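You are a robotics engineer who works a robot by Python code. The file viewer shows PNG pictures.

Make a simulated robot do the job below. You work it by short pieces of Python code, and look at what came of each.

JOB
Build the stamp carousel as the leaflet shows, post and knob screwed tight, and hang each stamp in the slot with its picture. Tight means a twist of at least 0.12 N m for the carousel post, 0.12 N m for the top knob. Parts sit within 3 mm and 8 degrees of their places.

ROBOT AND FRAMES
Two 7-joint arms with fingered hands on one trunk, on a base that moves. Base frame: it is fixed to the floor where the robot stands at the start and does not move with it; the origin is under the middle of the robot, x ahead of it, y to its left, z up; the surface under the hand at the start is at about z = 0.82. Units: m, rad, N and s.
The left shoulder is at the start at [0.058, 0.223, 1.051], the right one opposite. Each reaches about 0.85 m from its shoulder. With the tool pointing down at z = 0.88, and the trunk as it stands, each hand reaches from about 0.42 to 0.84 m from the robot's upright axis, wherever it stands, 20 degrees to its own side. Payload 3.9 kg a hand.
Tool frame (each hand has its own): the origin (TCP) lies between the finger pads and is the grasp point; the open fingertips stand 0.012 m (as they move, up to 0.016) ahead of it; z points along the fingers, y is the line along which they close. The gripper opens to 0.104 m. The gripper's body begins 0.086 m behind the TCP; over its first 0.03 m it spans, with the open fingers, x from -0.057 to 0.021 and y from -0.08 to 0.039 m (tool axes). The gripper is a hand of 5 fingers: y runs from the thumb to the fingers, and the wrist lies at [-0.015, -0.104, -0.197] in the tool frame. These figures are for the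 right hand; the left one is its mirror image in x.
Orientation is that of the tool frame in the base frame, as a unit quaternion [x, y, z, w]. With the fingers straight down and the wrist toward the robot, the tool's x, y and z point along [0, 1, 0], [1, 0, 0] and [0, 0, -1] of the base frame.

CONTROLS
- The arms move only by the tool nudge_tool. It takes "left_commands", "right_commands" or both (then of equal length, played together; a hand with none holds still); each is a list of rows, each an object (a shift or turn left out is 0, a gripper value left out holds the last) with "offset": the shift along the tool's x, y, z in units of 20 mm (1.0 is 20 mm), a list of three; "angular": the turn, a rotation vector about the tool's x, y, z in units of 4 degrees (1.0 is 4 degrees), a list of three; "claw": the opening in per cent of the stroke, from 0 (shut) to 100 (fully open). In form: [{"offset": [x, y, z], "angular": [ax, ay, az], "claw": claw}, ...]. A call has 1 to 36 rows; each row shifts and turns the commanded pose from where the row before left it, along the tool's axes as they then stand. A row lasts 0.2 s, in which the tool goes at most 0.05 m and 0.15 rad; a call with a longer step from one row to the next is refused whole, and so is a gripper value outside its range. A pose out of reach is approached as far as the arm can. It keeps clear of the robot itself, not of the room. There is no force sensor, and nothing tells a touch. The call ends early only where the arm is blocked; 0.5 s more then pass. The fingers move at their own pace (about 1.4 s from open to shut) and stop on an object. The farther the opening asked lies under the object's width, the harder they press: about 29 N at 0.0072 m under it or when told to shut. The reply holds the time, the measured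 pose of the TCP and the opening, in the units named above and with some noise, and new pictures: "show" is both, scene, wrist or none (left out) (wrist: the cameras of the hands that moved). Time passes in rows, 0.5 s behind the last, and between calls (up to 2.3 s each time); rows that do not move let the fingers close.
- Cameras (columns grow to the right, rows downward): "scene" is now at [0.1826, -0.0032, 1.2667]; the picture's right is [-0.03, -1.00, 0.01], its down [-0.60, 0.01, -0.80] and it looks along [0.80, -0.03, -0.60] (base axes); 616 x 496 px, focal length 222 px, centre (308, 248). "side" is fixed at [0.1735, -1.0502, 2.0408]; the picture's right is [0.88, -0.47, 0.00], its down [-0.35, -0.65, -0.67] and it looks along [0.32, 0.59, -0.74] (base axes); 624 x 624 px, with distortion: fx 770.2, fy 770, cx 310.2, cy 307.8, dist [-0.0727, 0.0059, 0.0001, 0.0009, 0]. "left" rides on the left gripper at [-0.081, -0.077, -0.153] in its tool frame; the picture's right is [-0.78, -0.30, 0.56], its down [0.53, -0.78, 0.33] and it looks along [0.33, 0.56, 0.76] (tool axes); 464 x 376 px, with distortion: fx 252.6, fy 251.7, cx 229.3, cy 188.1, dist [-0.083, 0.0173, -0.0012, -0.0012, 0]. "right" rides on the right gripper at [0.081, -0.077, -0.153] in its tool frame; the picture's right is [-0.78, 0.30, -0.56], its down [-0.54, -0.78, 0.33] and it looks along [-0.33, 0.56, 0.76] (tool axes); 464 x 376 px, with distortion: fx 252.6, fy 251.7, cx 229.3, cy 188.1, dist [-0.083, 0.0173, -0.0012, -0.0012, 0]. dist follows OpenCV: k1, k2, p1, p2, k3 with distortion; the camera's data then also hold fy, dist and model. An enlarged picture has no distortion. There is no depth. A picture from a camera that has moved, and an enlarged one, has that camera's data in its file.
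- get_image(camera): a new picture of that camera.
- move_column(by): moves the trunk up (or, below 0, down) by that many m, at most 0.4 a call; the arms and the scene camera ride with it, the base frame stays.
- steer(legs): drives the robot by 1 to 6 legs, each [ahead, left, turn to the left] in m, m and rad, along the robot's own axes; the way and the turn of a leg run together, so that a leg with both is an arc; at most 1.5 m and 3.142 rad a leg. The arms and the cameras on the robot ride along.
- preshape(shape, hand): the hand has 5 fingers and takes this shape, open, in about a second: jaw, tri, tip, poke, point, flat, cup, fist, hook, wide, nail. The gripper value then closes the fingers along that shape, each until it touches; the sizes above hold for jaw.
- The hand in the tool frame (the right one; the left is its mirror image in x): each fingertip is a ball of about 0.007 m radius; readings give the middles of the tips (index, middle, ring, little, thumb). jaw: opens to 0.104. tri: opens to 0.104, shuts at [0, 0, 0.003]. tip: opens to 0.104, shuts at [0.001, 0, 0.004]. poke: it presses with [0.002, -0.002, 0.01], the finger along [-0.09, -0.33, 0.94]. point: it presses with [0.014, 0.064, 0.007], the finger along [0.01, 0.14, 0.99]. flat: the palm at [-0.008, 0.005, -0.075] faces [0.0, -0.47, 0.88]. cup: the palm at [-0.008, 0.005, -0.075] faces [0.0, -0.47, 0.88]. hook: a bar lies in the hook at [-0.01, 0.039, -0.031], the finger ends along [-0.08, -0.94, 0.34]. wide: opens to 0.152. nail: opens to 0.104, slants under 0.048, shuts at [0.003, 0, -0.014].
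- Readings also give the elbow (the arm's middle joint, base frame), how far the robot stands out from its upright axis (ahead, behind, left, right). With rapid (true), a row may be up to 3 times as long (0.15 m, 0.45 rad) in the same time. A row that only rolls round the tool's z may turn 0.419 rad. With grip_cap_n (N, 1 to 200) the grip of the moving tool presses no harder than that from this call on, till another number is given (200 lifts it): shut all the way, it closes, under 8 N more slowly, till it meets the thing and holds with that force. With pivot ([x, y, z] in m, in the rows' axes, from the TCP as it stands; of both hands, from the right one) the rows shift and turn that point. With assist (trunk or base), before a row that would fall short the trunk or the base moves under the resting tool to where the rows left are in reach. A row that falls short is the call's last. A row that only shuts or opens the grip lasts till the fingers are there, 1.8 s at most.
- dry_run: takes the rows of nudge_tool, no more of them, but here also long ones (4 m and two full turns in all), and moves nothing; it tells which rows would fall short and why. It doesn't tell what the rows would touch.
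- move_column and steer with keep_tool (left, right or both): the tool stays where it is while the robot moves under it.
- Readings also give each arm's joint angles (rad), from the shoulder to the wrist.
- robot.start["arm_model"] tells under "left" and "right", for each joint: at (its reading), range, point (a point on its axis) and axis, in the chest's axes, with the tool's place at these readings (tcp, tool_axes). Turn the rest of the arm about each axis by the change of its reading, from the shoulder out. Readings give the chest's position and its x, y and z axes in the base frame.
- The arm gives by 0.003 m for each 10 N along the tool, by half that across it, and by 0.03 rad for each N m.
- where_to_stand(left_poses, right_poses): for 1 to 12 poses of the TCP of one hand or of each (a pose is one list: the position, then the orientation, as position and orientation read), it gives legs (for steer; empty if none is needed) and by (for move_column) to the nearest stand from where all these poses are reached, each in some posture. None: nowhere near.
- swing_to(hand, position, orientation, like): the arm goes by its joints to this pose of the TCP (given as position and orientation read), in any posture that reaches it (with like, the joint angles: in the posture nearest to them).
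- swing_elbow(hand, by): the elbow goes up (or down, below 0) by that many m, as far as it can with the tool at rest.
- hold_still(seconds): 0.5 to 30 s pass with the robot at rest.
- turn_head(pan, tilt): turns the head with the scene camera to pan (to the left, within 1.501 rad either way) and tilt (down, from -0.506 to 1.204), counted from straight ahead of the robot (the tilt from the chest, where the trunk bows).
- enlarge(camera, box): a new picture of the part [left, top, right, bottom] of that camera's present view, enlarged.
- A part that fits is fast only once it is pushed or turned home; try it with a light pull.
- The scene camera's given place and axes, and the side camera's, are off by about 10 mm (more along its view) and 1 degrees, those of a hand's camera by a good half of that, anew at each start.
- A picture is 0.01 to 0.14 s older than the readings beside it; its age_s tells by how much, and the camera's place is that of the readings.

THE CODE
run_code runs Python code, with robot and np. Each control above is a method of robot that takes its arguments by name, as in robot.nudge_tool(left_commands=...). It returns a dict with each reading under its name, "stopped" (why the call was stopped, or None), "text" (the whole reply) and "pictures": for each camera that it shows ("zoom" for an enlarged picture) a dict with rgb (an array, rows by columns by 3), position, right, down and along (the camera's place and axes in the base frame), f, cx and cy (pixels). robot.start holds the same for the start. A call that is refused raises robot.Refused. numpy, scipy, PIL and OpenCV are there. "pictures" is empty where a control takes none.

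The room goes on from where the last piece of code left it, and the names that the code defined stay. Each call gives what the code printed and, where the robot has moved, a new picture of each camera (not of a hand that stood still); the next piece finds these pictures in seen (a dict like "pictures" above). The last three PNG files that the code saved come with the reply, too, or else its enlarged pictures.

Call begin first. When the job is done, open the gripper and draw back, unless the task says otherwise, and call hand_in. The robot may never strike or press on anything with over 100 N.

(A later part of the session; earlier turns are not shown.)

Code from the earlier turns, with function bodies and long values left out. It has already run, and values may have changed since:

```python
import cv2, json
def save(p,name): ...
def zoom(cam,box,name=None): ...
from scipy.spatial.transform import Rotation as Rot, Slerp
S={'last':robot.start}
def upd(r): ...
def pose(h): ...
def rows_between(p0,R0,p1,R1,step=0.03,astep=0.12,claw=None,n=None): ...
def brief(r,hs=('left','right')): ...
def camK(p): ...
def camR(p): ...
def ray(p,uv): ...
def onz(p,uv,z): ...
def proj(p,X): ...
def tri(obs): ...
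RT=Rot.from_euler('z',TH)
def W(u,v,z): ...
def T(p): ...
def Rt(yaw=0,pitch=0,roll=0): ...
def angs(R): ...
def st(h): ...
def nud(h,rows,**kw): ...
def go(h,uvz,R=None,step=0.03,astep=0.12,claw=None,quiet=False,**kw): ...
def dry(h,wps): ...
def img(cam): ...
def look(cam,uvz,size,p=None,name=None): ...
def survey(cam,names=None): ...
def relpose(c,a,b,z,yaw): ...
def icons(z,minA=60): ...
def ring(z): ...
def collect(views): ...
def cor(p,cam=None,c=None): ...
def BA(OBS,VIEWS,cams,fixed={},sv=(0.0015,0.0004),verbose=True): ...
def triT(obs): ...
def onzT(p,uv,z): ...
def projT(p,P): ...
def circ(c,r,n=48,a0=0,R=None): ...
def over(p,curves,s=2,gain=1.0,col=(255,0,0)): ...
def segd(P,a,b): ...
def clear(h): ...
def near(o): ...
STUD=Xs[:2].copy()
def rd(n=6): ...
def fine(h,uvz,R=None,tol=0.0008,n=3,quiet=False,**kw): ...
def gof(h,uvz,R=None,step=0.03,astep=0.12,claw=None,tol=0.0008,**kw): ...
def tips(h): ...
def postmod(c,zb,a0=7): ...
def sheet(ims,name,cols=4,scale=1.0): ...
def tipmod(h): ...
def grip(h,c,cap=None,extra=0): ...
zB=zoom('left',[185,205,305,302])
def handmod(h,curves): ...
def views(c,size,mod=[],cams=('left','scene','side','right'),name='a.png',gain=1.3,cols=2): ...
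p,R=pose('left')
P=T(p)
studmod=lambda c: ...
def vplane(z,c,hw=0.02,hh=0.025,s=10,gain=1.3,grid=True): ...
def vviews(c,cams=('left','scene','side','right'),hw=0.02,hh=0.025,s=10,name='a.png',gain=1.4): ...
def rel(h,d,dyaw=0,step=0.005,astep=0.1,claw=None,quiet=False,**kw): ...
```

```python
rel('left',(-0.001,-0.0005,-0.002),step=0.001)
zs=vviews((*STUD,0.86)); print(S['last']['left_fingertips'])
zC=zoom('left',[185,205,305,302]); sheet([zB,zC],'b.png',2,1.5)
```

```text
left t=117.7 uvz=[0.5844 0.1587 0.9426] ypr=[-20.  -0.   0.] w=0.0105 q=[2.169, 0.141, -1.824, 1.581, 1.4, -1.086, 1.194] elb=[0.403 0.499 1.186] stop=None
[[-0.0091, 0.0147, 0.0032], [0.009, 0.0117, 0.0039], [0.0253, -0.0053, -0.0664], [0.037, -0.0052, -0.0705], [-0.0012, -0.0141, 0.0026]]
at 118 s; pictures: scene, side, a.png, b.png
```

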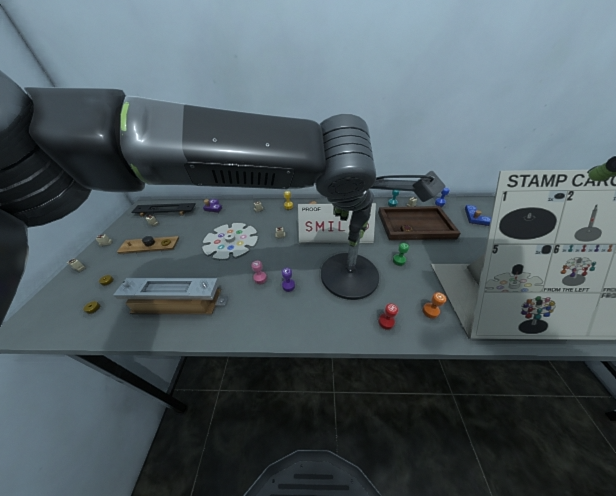

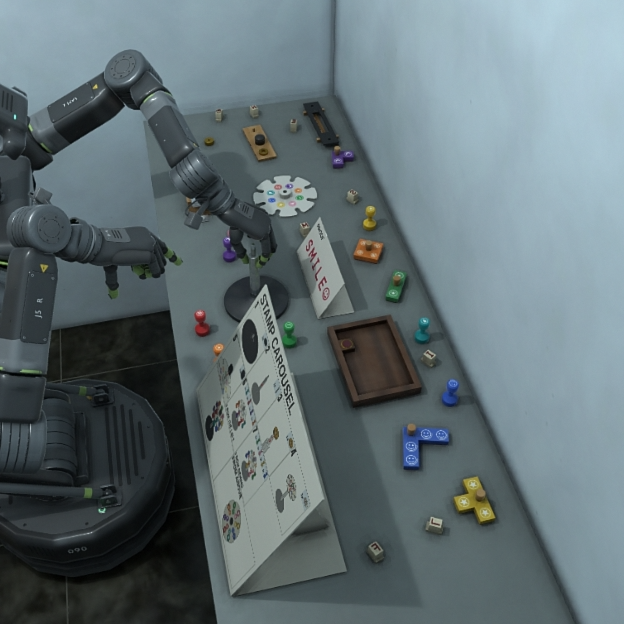

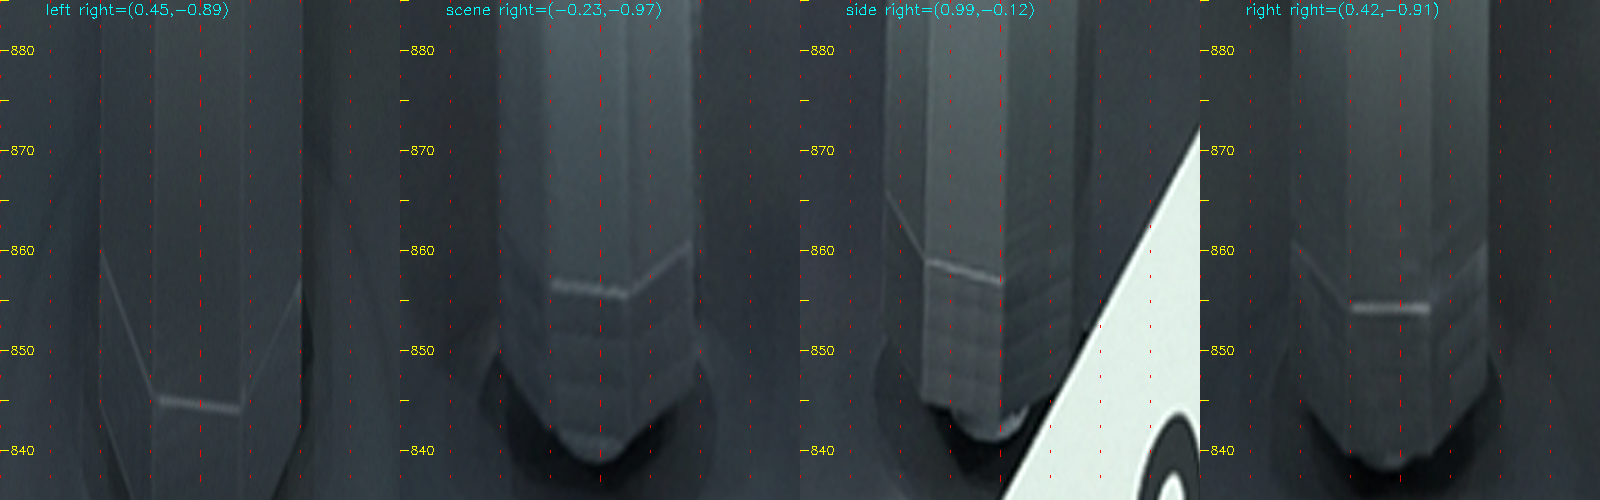

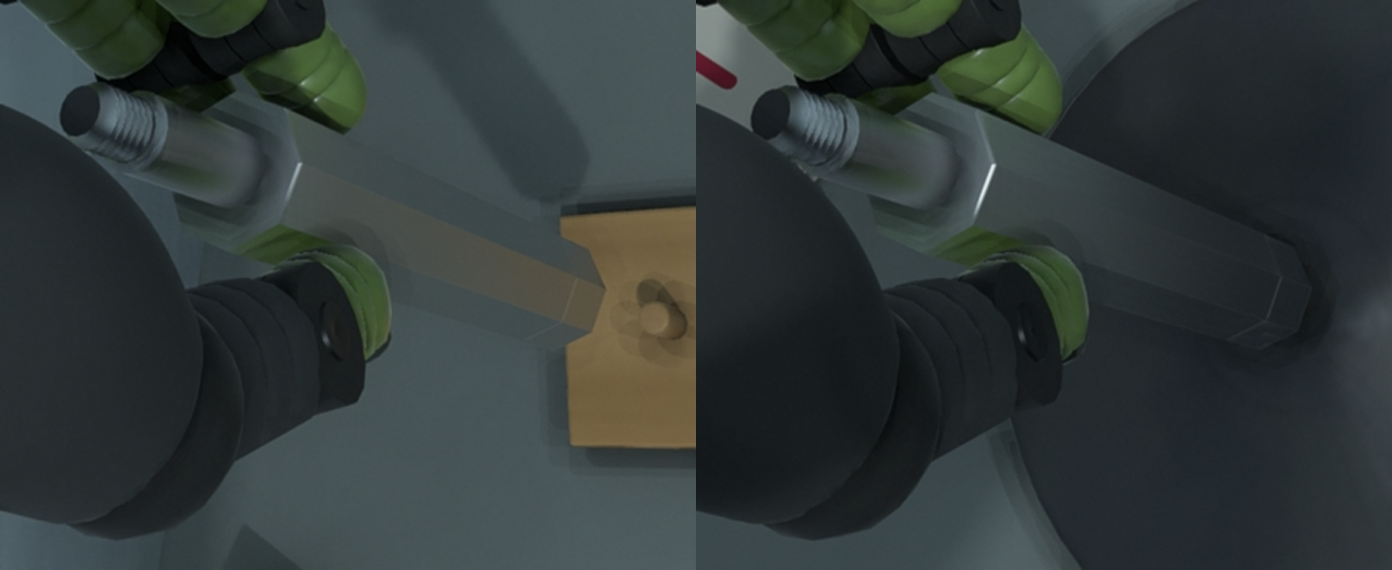

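```python
rel('left',(0.0006,0,-0.002),step=0.001)
zs=vviews((*STUD,0.86)); print(S['last']['left_fingertips'])
zD=zoom('left',[185,205,305,302]); sheet([zC,zD],'b.png',2,1.5)
```

```text
left t=118.6 uvz=[0.584  0.158  0.9393] ypr=[-20.  -0.   0.] w=0.0108 q=[2.166, 0.14, -1.827, 1.583, 1.395, -1.082, 1.197] elb=[0.404 0.5   1.185] stop=None
[[-0.0085, 0.0123, 0.0035], [0.009, 0.0117, 0.0039], [0.0253, -0.0053, -0.0664], [0.037, -0.0052, -0.0705], [0.0005, -0.0143, 0.0029]]
at 119 s; pictures: scene, side, a.png, b.png
```

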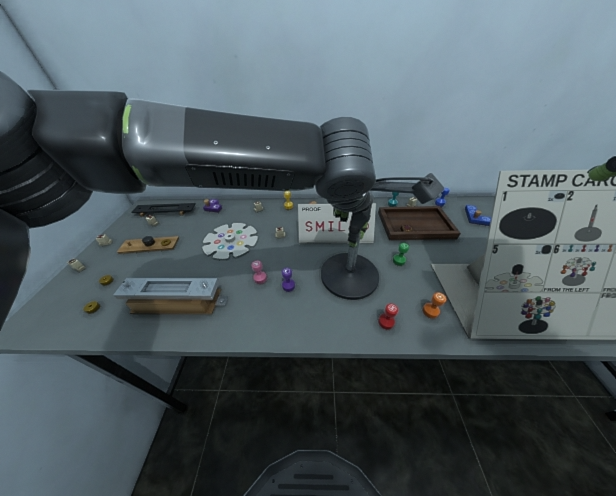

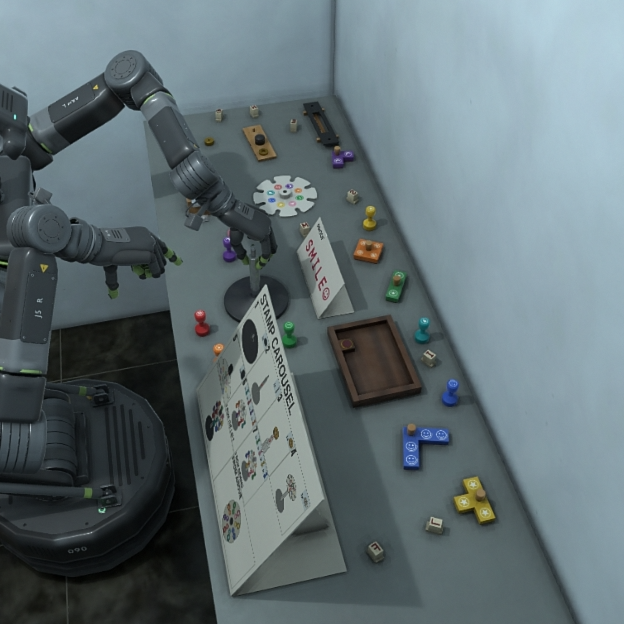

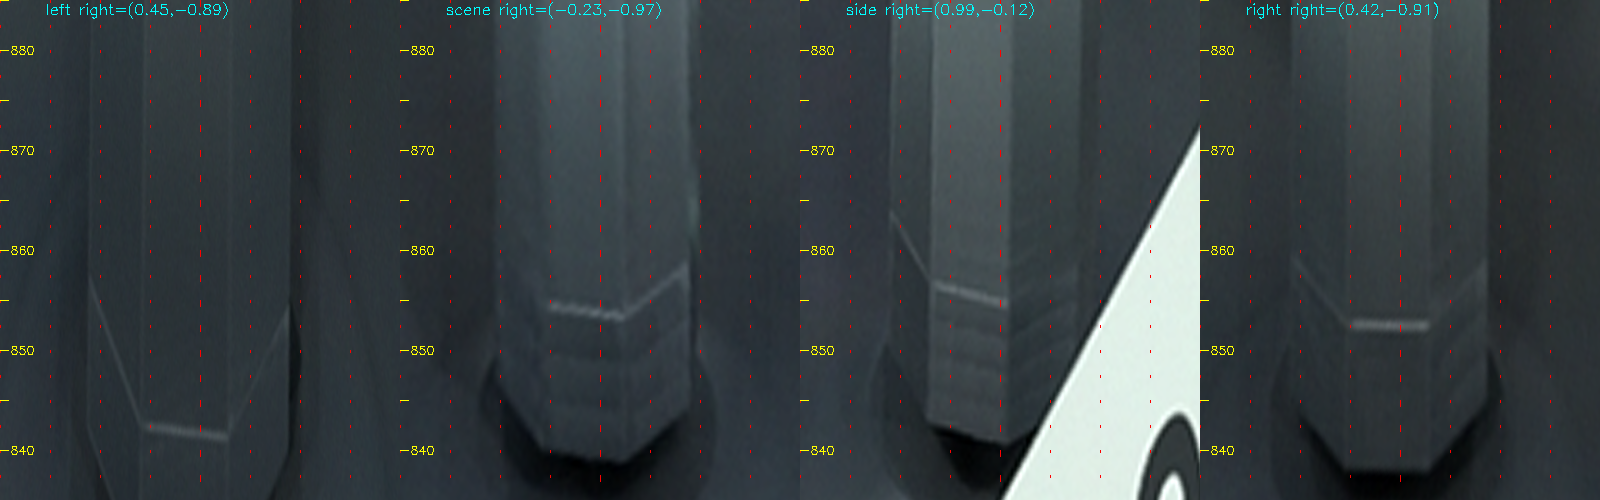

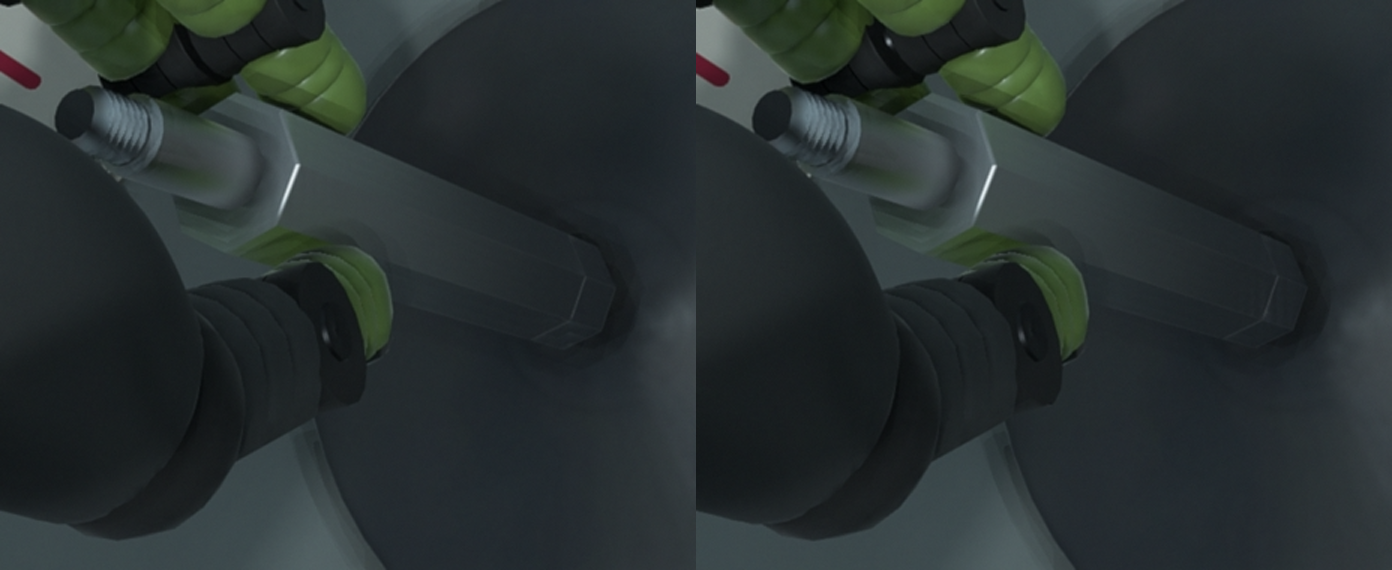

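```python
rel('left',(0.0,0,-0.002),step=0.001)
zs=vviews((*STUD,0.86)); print(S['last']['left_fingertips'])
zE=zoom('left',[185,205,305,302]); sheet([zD,zE],'b.png',2,1.5)
```

```text
left t=119.5 uvz=[0.584  0.1591 0.9383] ypr=[-20.  -0.   0.] w=0.0114 q=[2.162, 0.141, -1.829, 1.587, 1.391, -1.079, 1.199] elb=[0.406 0.498 1.186] stop=None
[[-0.0085, 0.0123, 0.0035], [0.0093, 0.0106, 0.0029], [0.0253, -0.0053, -0.0664], [0.037, -0.0052, -0.0705], [-0.002, -0.0149, 0.0028]]
at 120 s; pictures: scene, side, a.png, b.png
```

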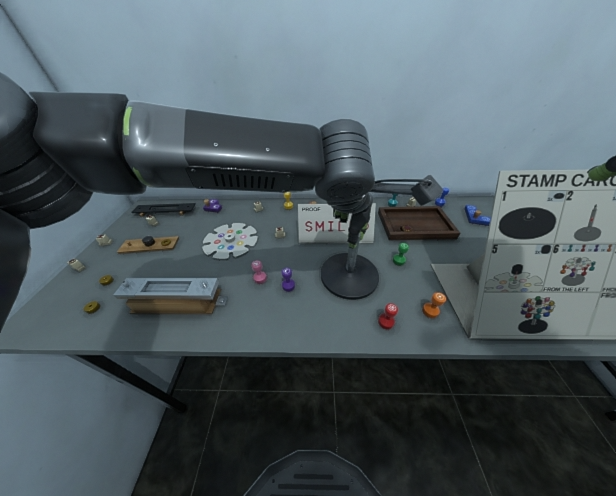

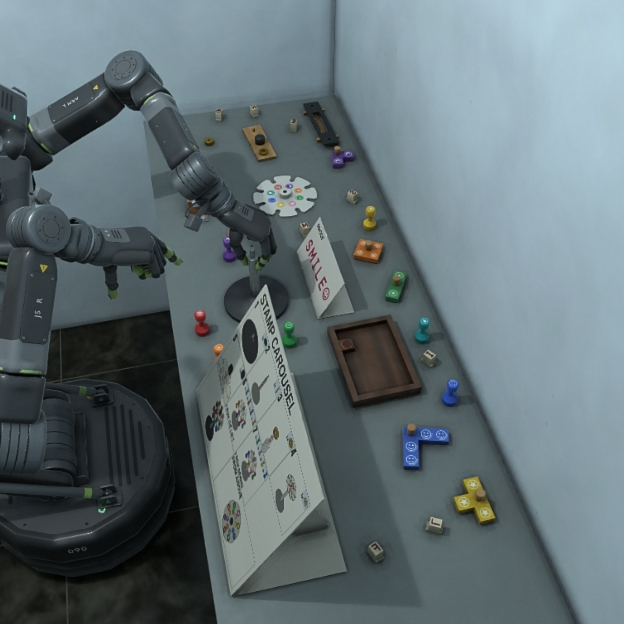

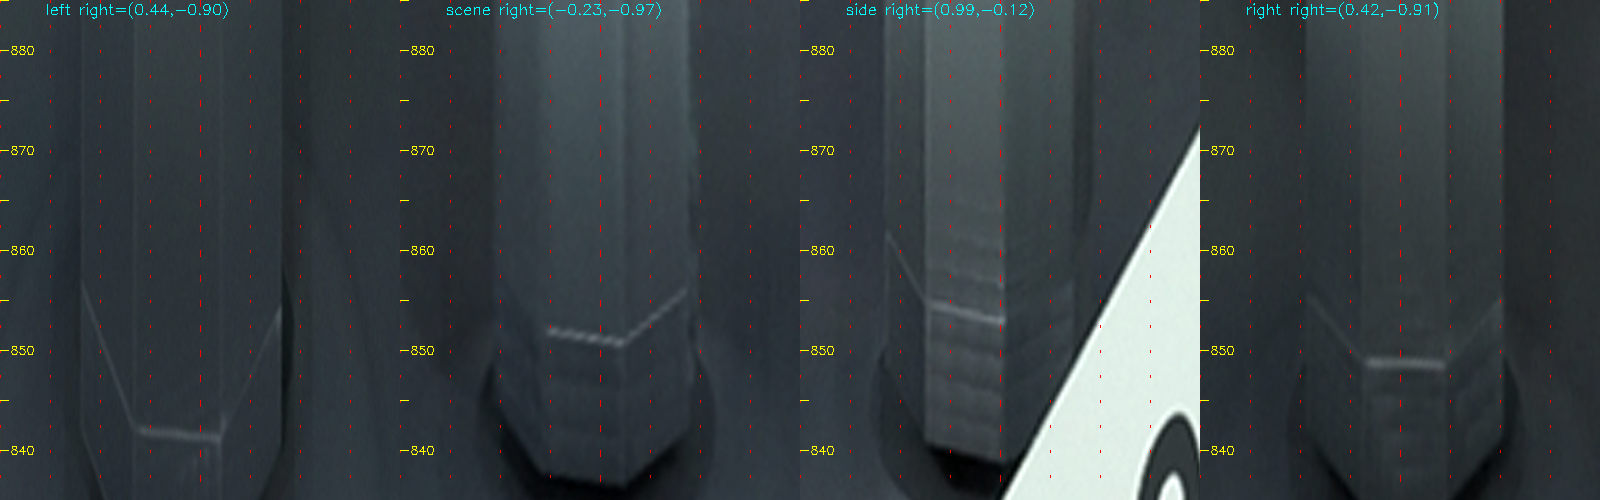

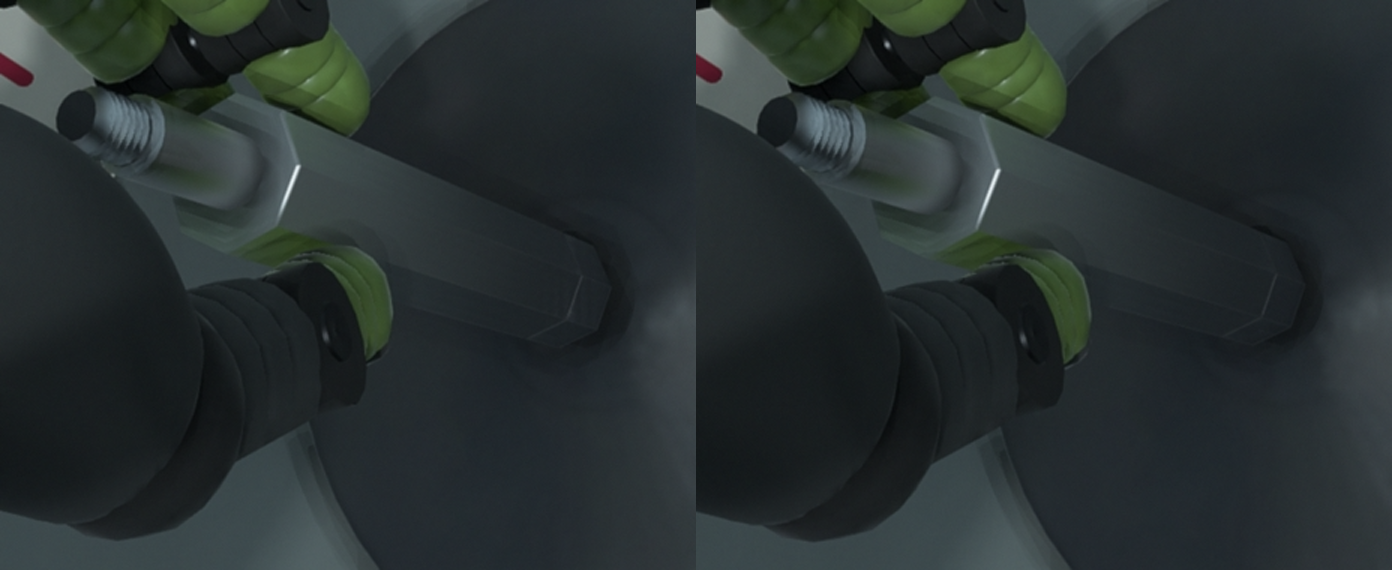

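```python
rel('left',(-0.0005,-0.001,-0.001),step=0.001)
zs0=vviews((*STUD,0.86),name='b.png')
rel('left',(0,0,-0.0005),dyaw=-90,astep=0.1); print(S['last']['left_fingertips'])
zs=vviews((*STUD,0.86))
zF=zoom('left',[185,205,305,302]); sheet([zE,zF],'c.png',2,1.5)
```

```text
left t=120.2 uvz=[0.5841 0.1588 0.9382] ypr=[-20.  -0.   0.] w=0.0114 q=[2.161, 0.138, -1.829, 1.583, 1.389, -1.08, 1.201] elb=[0.406 0.497 1.181] stop=None
left t=123.8 uvz=[0.585  0.157  0.9372] ypr=[-110.     0.3    0.2] w=0.0109 q=[1.822, 0.073, -1.414, 0.976, 2.101, -1.398, -1.021] elb=[0.434 0.472 1.082] stop=None
[[-0.0085, 0.0123, 0.0035], [0.0095, 0.0119, 0.0035], [0.0253, -0.0053, -0.0664], [0.037, -0.0052, -0.0705], [0.0003, -0.0154, 0.0027]]
at 124 s; pictures: scene, left, side, b.png, a.png, c.png
```

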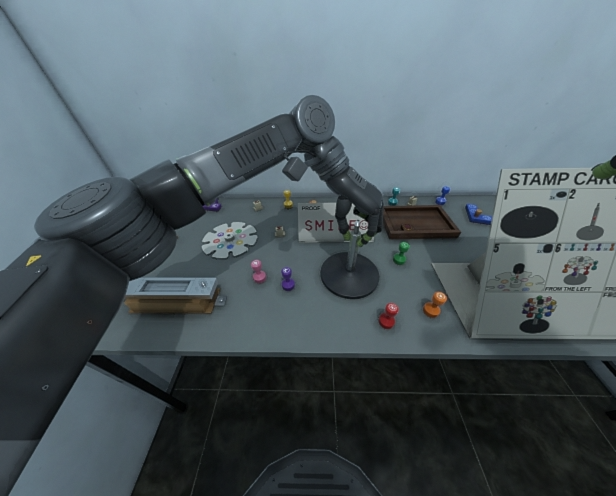

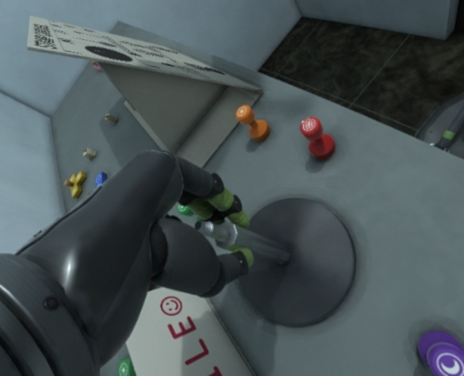

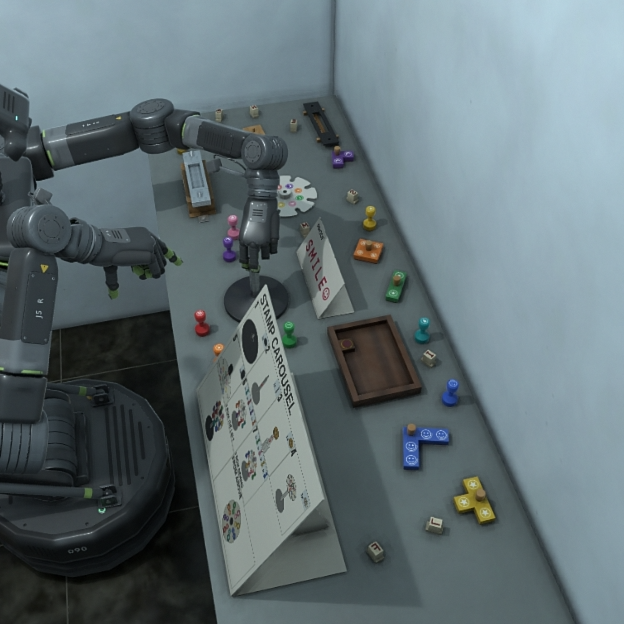

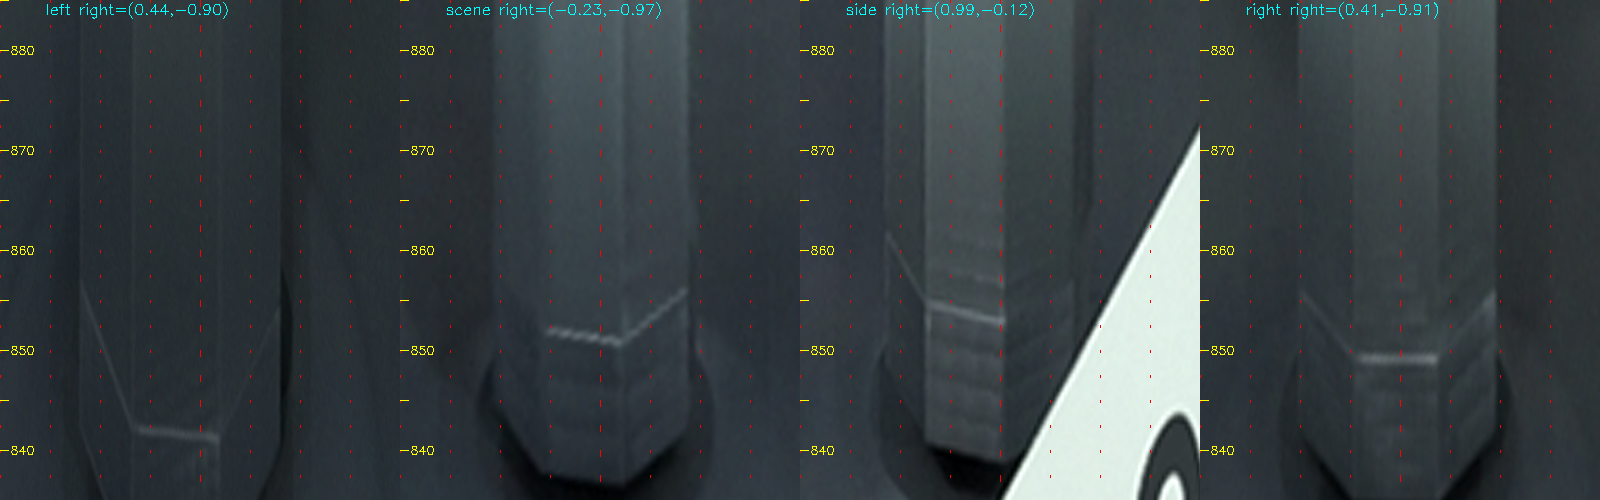

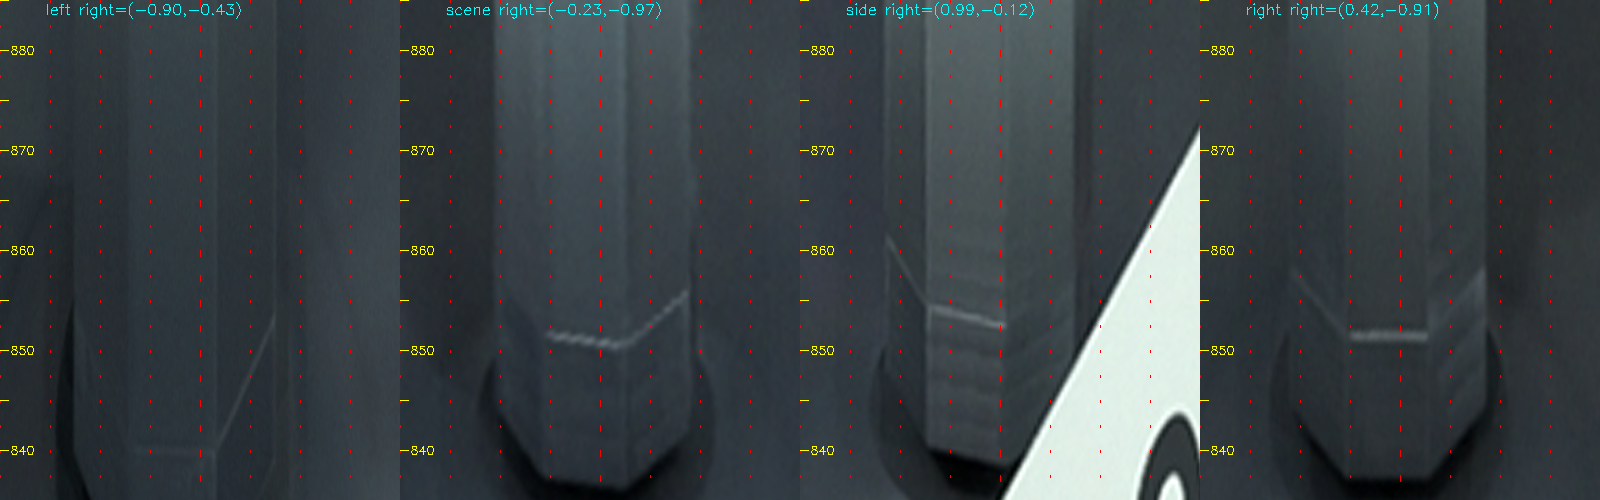

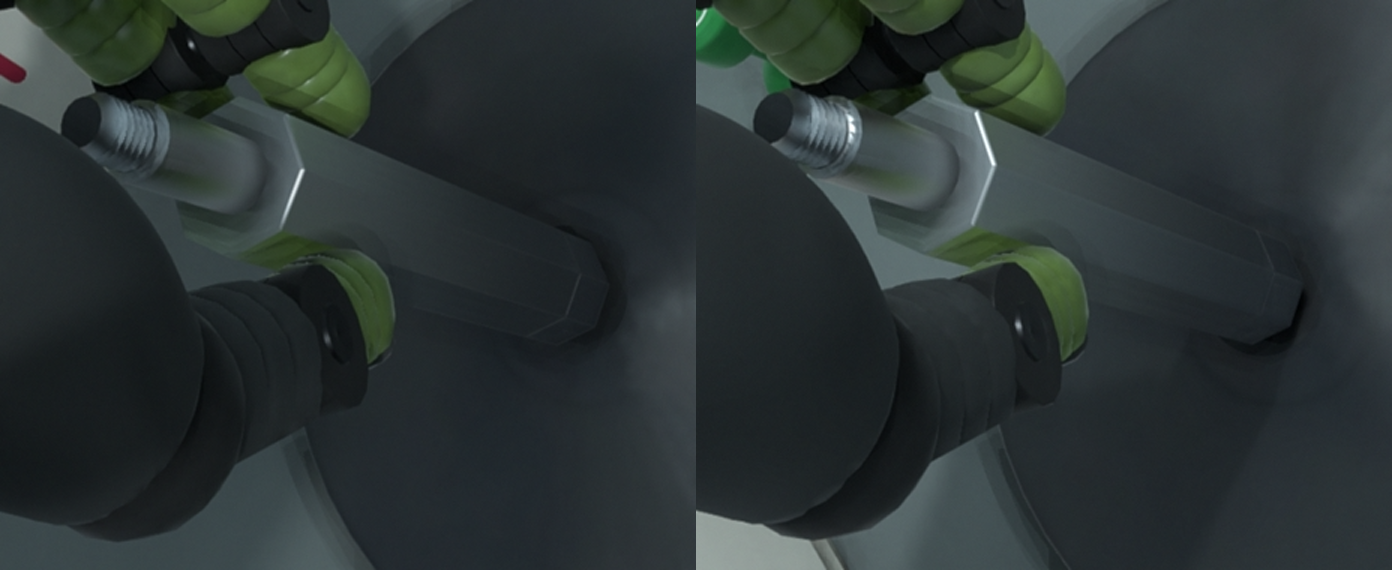

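```python
AX=np.array([0.5838,0.1576])
def sideplane(c,hw=0.02,hh=0.025,s=10,cam='side'):
    z=look(cam,c,2.2*max(hw,hh)); return vplane(z,c,hw,hh,s,1.4,False)
def lineh(im):
    g=cv2.GaussianBlur(im.mean(2).astype('float32'),(0,0),1.2); col=g[:,160:180].mean(1)
    rdg=col[200:440]-0.5*(col[192:432]+col[208:448]); k=np.argmax(rdg)
    d=0.5*(rdg[k-1]-rdg[k+1])/(rdg[k-1]-2*rdg[k]+rdg[k+1])
    return 860+(250-(200+k+d))/10
def stroke(h,c,zz,y0,dy,cap,opn=38,dz=-0.0004,astep=0.1):
    nud(h,[{'claw':opn},{}])
    r=go(h,(*c,zz),Rt(y0),astep=0.14,quiet=True)
    if r['stopped']: return r
    fine(h,(*c,zz),Rt(y0),quiet=True,tol=0.001)
    nud(h,[{'claw':0},{},{}],grip_cap_n=cap)
    return rel(h,(0,0,dz),dyaw=dy,astep=astep,quiet=True)
ims=[sideplane((*STUD,0.86))]; print(lineh(ims[0]))
for i in range(4):
    r=stroke('left',AX,0.9365,-20,-90,14)
    ims.append(sideplane((*STUD,0.86))); print('h %.2f'%lineh(ims[-1]),end=' '); st('left')
    if r['stopped']: break
sheet(ims,'a.png',5)
```

```text
853.322427162528
h 852.91 left t=136.0 uvz=[0.5841 0.159  0.9366] ypr=[-109.8   -0.1   -0.1] w=0.0119 q=[1.826, 0.07, -1.414, 0.979, 2.094, -1.401, -1.007] elb=[0.434 0.475 1.081] stop=None
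h 852.50 left t=148.5 uvz=[0.5826 0.1567 0.936 ] ypr=[-110.1    0.3    0.3] w=0.0120 q=[1.848, 0.082, -1.447, 1.002, 2.133, -1.375, -1.014] elb=[0.438 0.479 1.084] stop=None
h 852.38 left t=160.8 uvz=[0.5828 0.1572 0.936 ] ypr=[-110.3    0.4   -0.1] w=0.0111 q=[1.836, 0.075, -1.452, 0.979, 2.138, -1.381, -1.03] elb=[0.432 0.478 1.085] stop=None
h 851.93 left t=172.6 uvz=[0.584  0.1566 0.9364] ypr=[-109.9   -0.2    0.7] w=0.0125 q=[1.826, 0.08, -1.447, 0.997, 2.117, -1.37, -1.019] elb=[0.431 0.477 1.085] stop=None
at 173 s; pictures: scene, side, a.png
```

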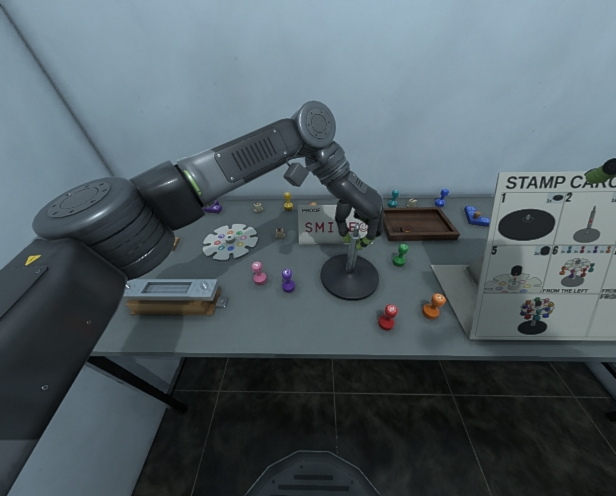

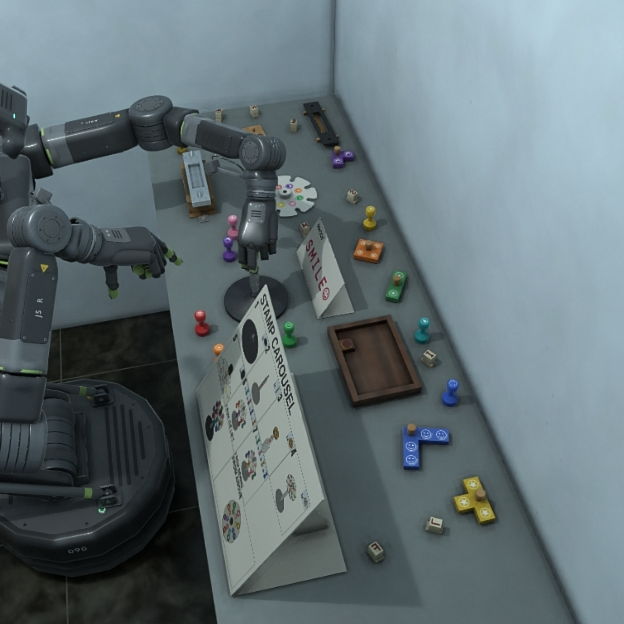

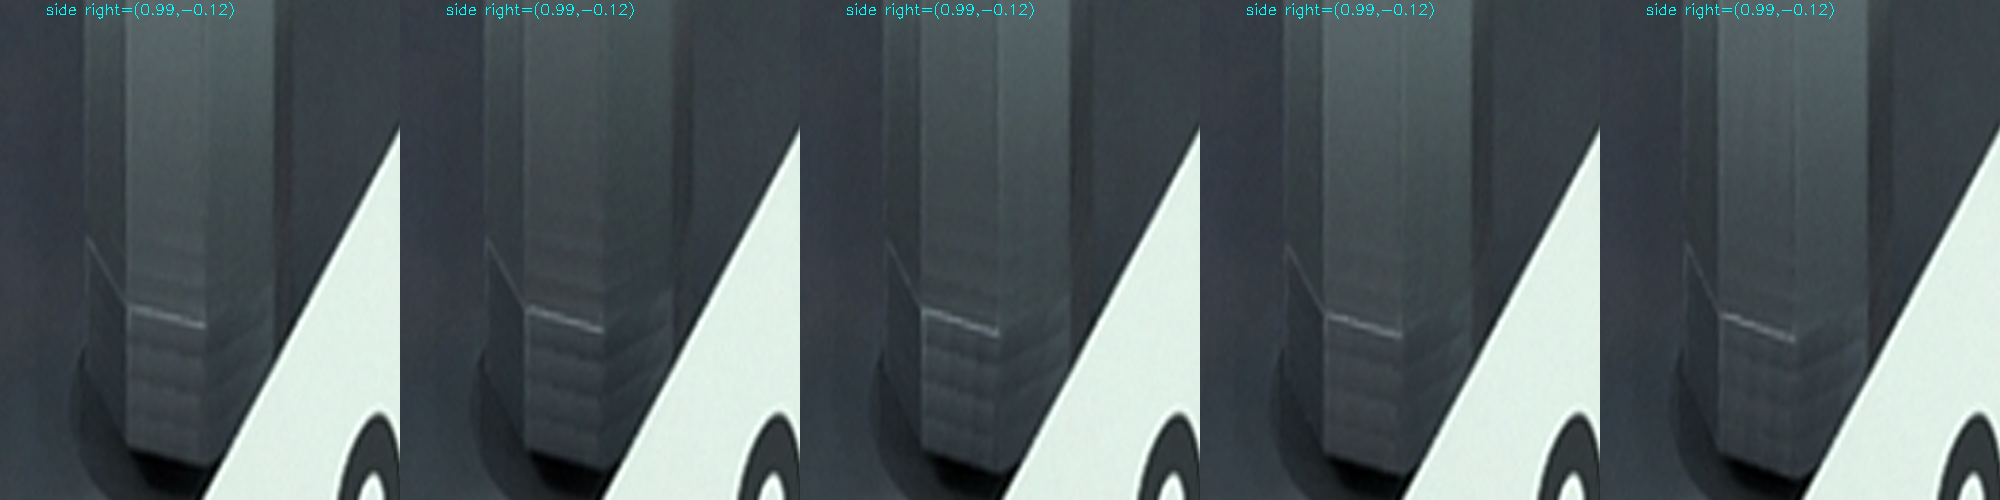

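```python
hs=[lineh(ims[-1])]; ims=[ims[-1]]
for i in range(4):
    r=stroke('left',AX,0.935,-20,-90,14)
    ims.append(sideplane((*STUD,0.86))); hs.append(lineh(ims[-1])); print('h %.2f'%hs[-1],end=' '); st('left')
    if r['stopped'] or (len(hs)>2 and hs[-3]-hs[-1]<0.25): break
sheet(ims,'a.png',5)
zs=vviews((*STUD,0.855),name='b.png')
```

```text
h 851.60 left t=183.5 uvz=[0.5836 0.1553 0.9332] ypr=[-109.9    0.3    0.2] w=0.0109 q=[1.831, 0.075, -1.463, 0.983, 2.14, -1.365, -1.031] elb=[0.43  0.474 1.09 ] stop=None
h 851.32 left t=196.0 uvz=[0.5835 0.1573 0.9353] ypr=[-109.8    0.9   -0.2] w=0.0113 q=[1.822, 0.079, -1.466, 0.979, 2.145, -1.361, -1.037] elb=[0.432 0.475 1.087] stop=None
h 850.98 left t=207.6 uvz=[0.5837 0.1579 0.9333] ypr=[-109.9    0.     0.6] w=0.0135 q=[1.841, 0.08, -1.506, 0.99, 2.171, -1.34, -1.045] elb=[0.428 0.477 1.096] stop=None
h 850.79 left t=220.3 uvz=[0.5844 0.1583 0.9349] ypr=[-109.7   -0.    -0.4] w=0.0091 q=[1.848, 0.072, -1.504, 0.97, 2.18, -1.356, -1.042] elb=[0.428 0.477 1.096] stop=None
at 220 s; pictures: scene, left, side, a.png, b.png
```

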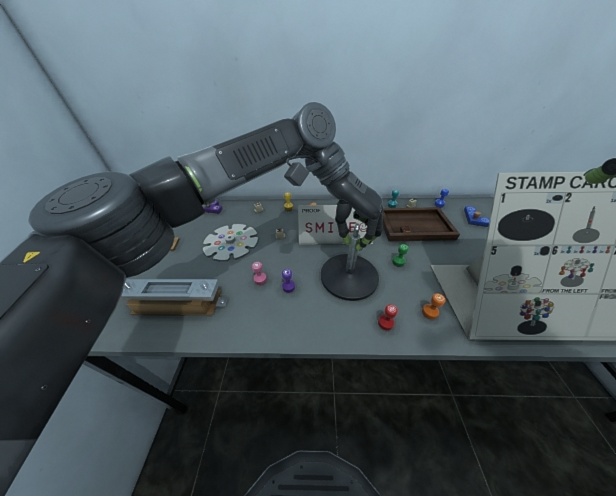

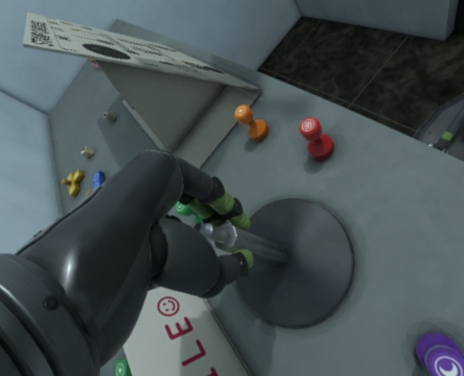

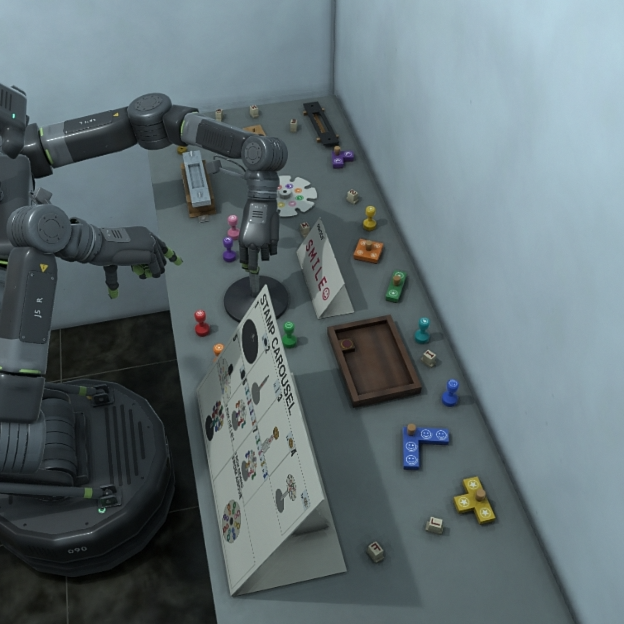

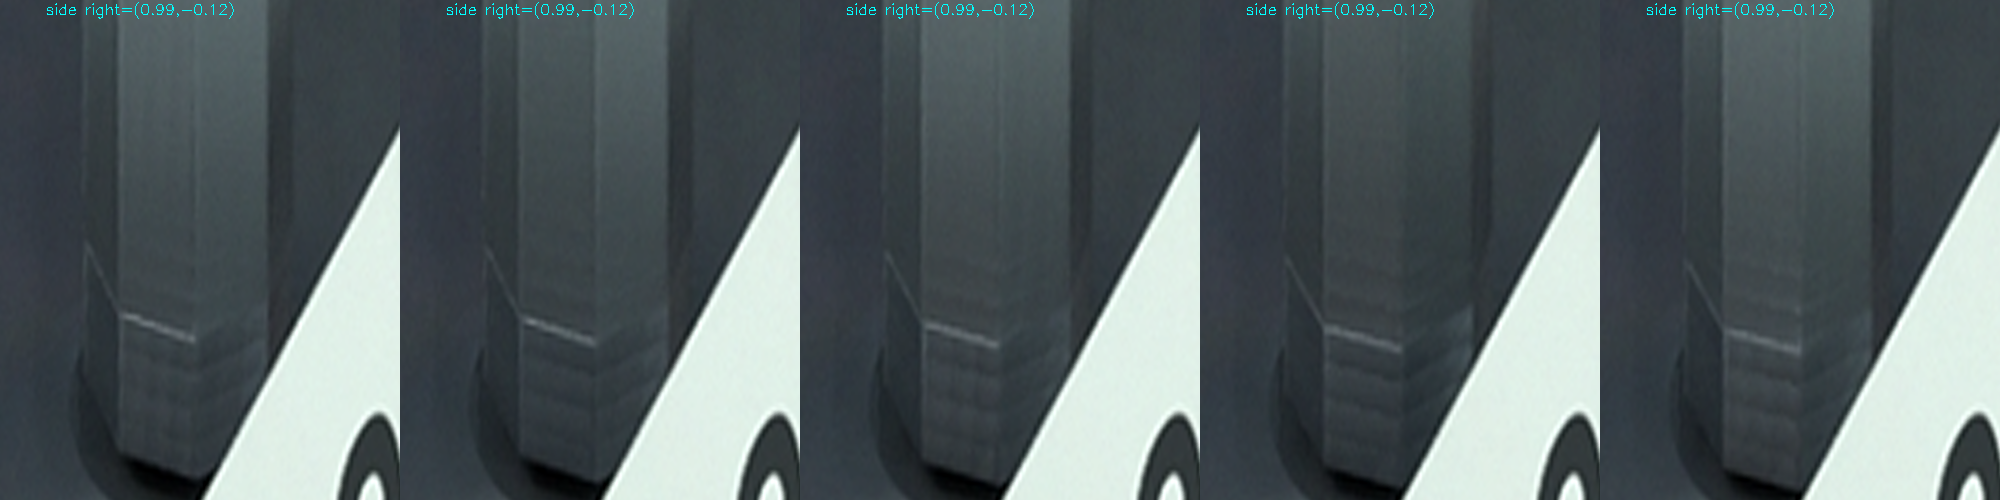

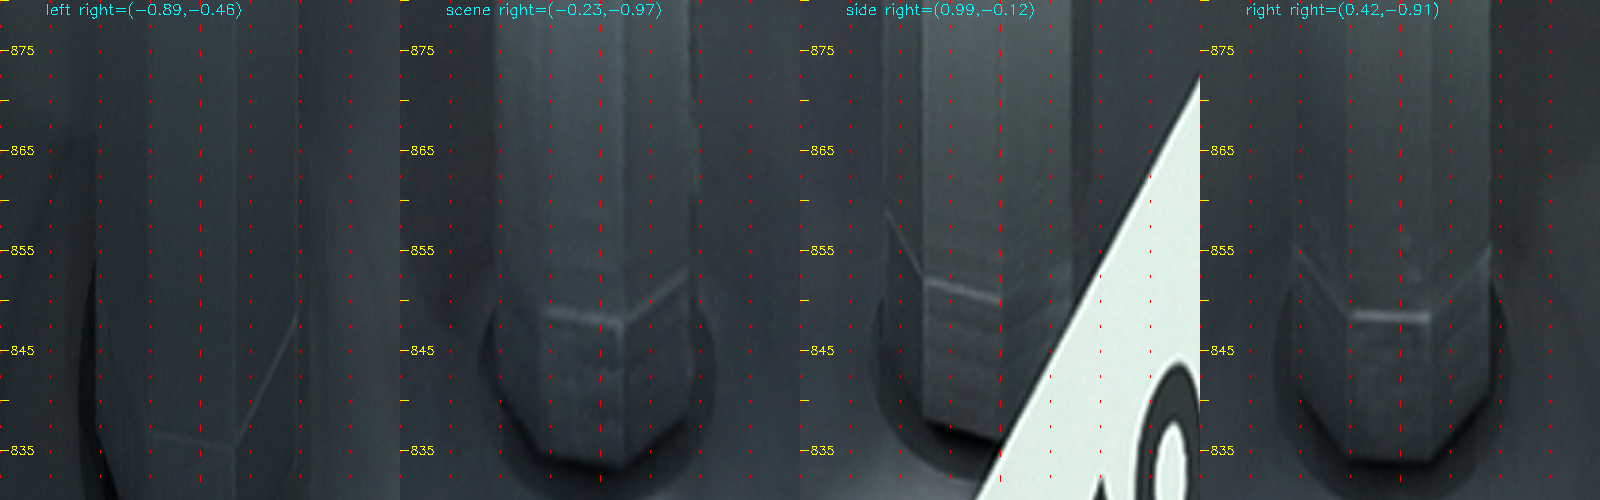

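```python
hs=[lineh(ims[-1])]; ims=[ims[-1]]
for i in range(4):
    r=stroke('left',AX,0.9335,-20,-90,14)
    ims.append(sideplane((*STUD,0.86))); hs.append(lineh(ims[-1])); print('h %.2f'%hs[-1],end=' '); st('left'); print(np.array(S['last']['left_fingertips'])[[0,1,4]].tolist())
    if r['stopped'] or (hs[-2]-hs[-1]<0.1): break
sheet(ims,'a.png',5)
zs=vviews((*STUD,0.855),name='b.png')
```

```text
h 850.47 left t=233.2 uvz=[0.5849 0.1579 0.934 ] ypr=[-110.1    0.5    0.6] w=0.0114 q=[1.831, 0.082, -1.48, 0.986, 2.154, -1.353, -1.047] elb=[0.429 0.48  1.088] stop=None
[[-0.0084, 0.0134, 0.0036], [0.0093, 0.0118, 0.004], [0.0005, -0.0136, 0.0034]]
h 850.18 left t=244.3 uvz=[0.5819 0.1566 0.9344] ypr=[-110.     0.1    0.1] w=0.0132 q=[1.838, 0.079, -1.485, 0.984, 2.157, -1.356, -1.04] elb=[0.431 0.478 1.092] stop=None
[[-0.0088, 0.013, 0.0039], [0.0099, 0.0112, 0.0038], [0.0017, -0.0158, 0.002]]
h 849.82 left t=256.1 uvz=[0.5835 0.1578 0.9334] ypr=[-110.1   -0.3   -0.6] w=0.0140 q=[1.845, 0.068, -1.497, 0.969, 2.169, -1.367, -1.04] elb=[0.432 0.471 1.088] stop=None
[[-0.009, 0.0126, 0.004], [0.0088, 0.0141, 0.0046], [-0.0003, -0.0147, 0.003]]
h 849.57 left t=267.9 uvz=[0.5837 0.157  0.9323] ypr=[-110.1   -0.1   -0.1] w=0.0121 q=[1.859, 0.072, -1.52, 0.974, 2.194, -1.351, -1.051] elb=[0.432 0.475 1.095] stop=None
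[[-0.0086, 0.0118, 0.0028], [0.0086, 0.0118, 0.0042], [-0.001, -0.0165, 0.0028]]
at 268 s; pictures: scene, side, a.png, b.png
```

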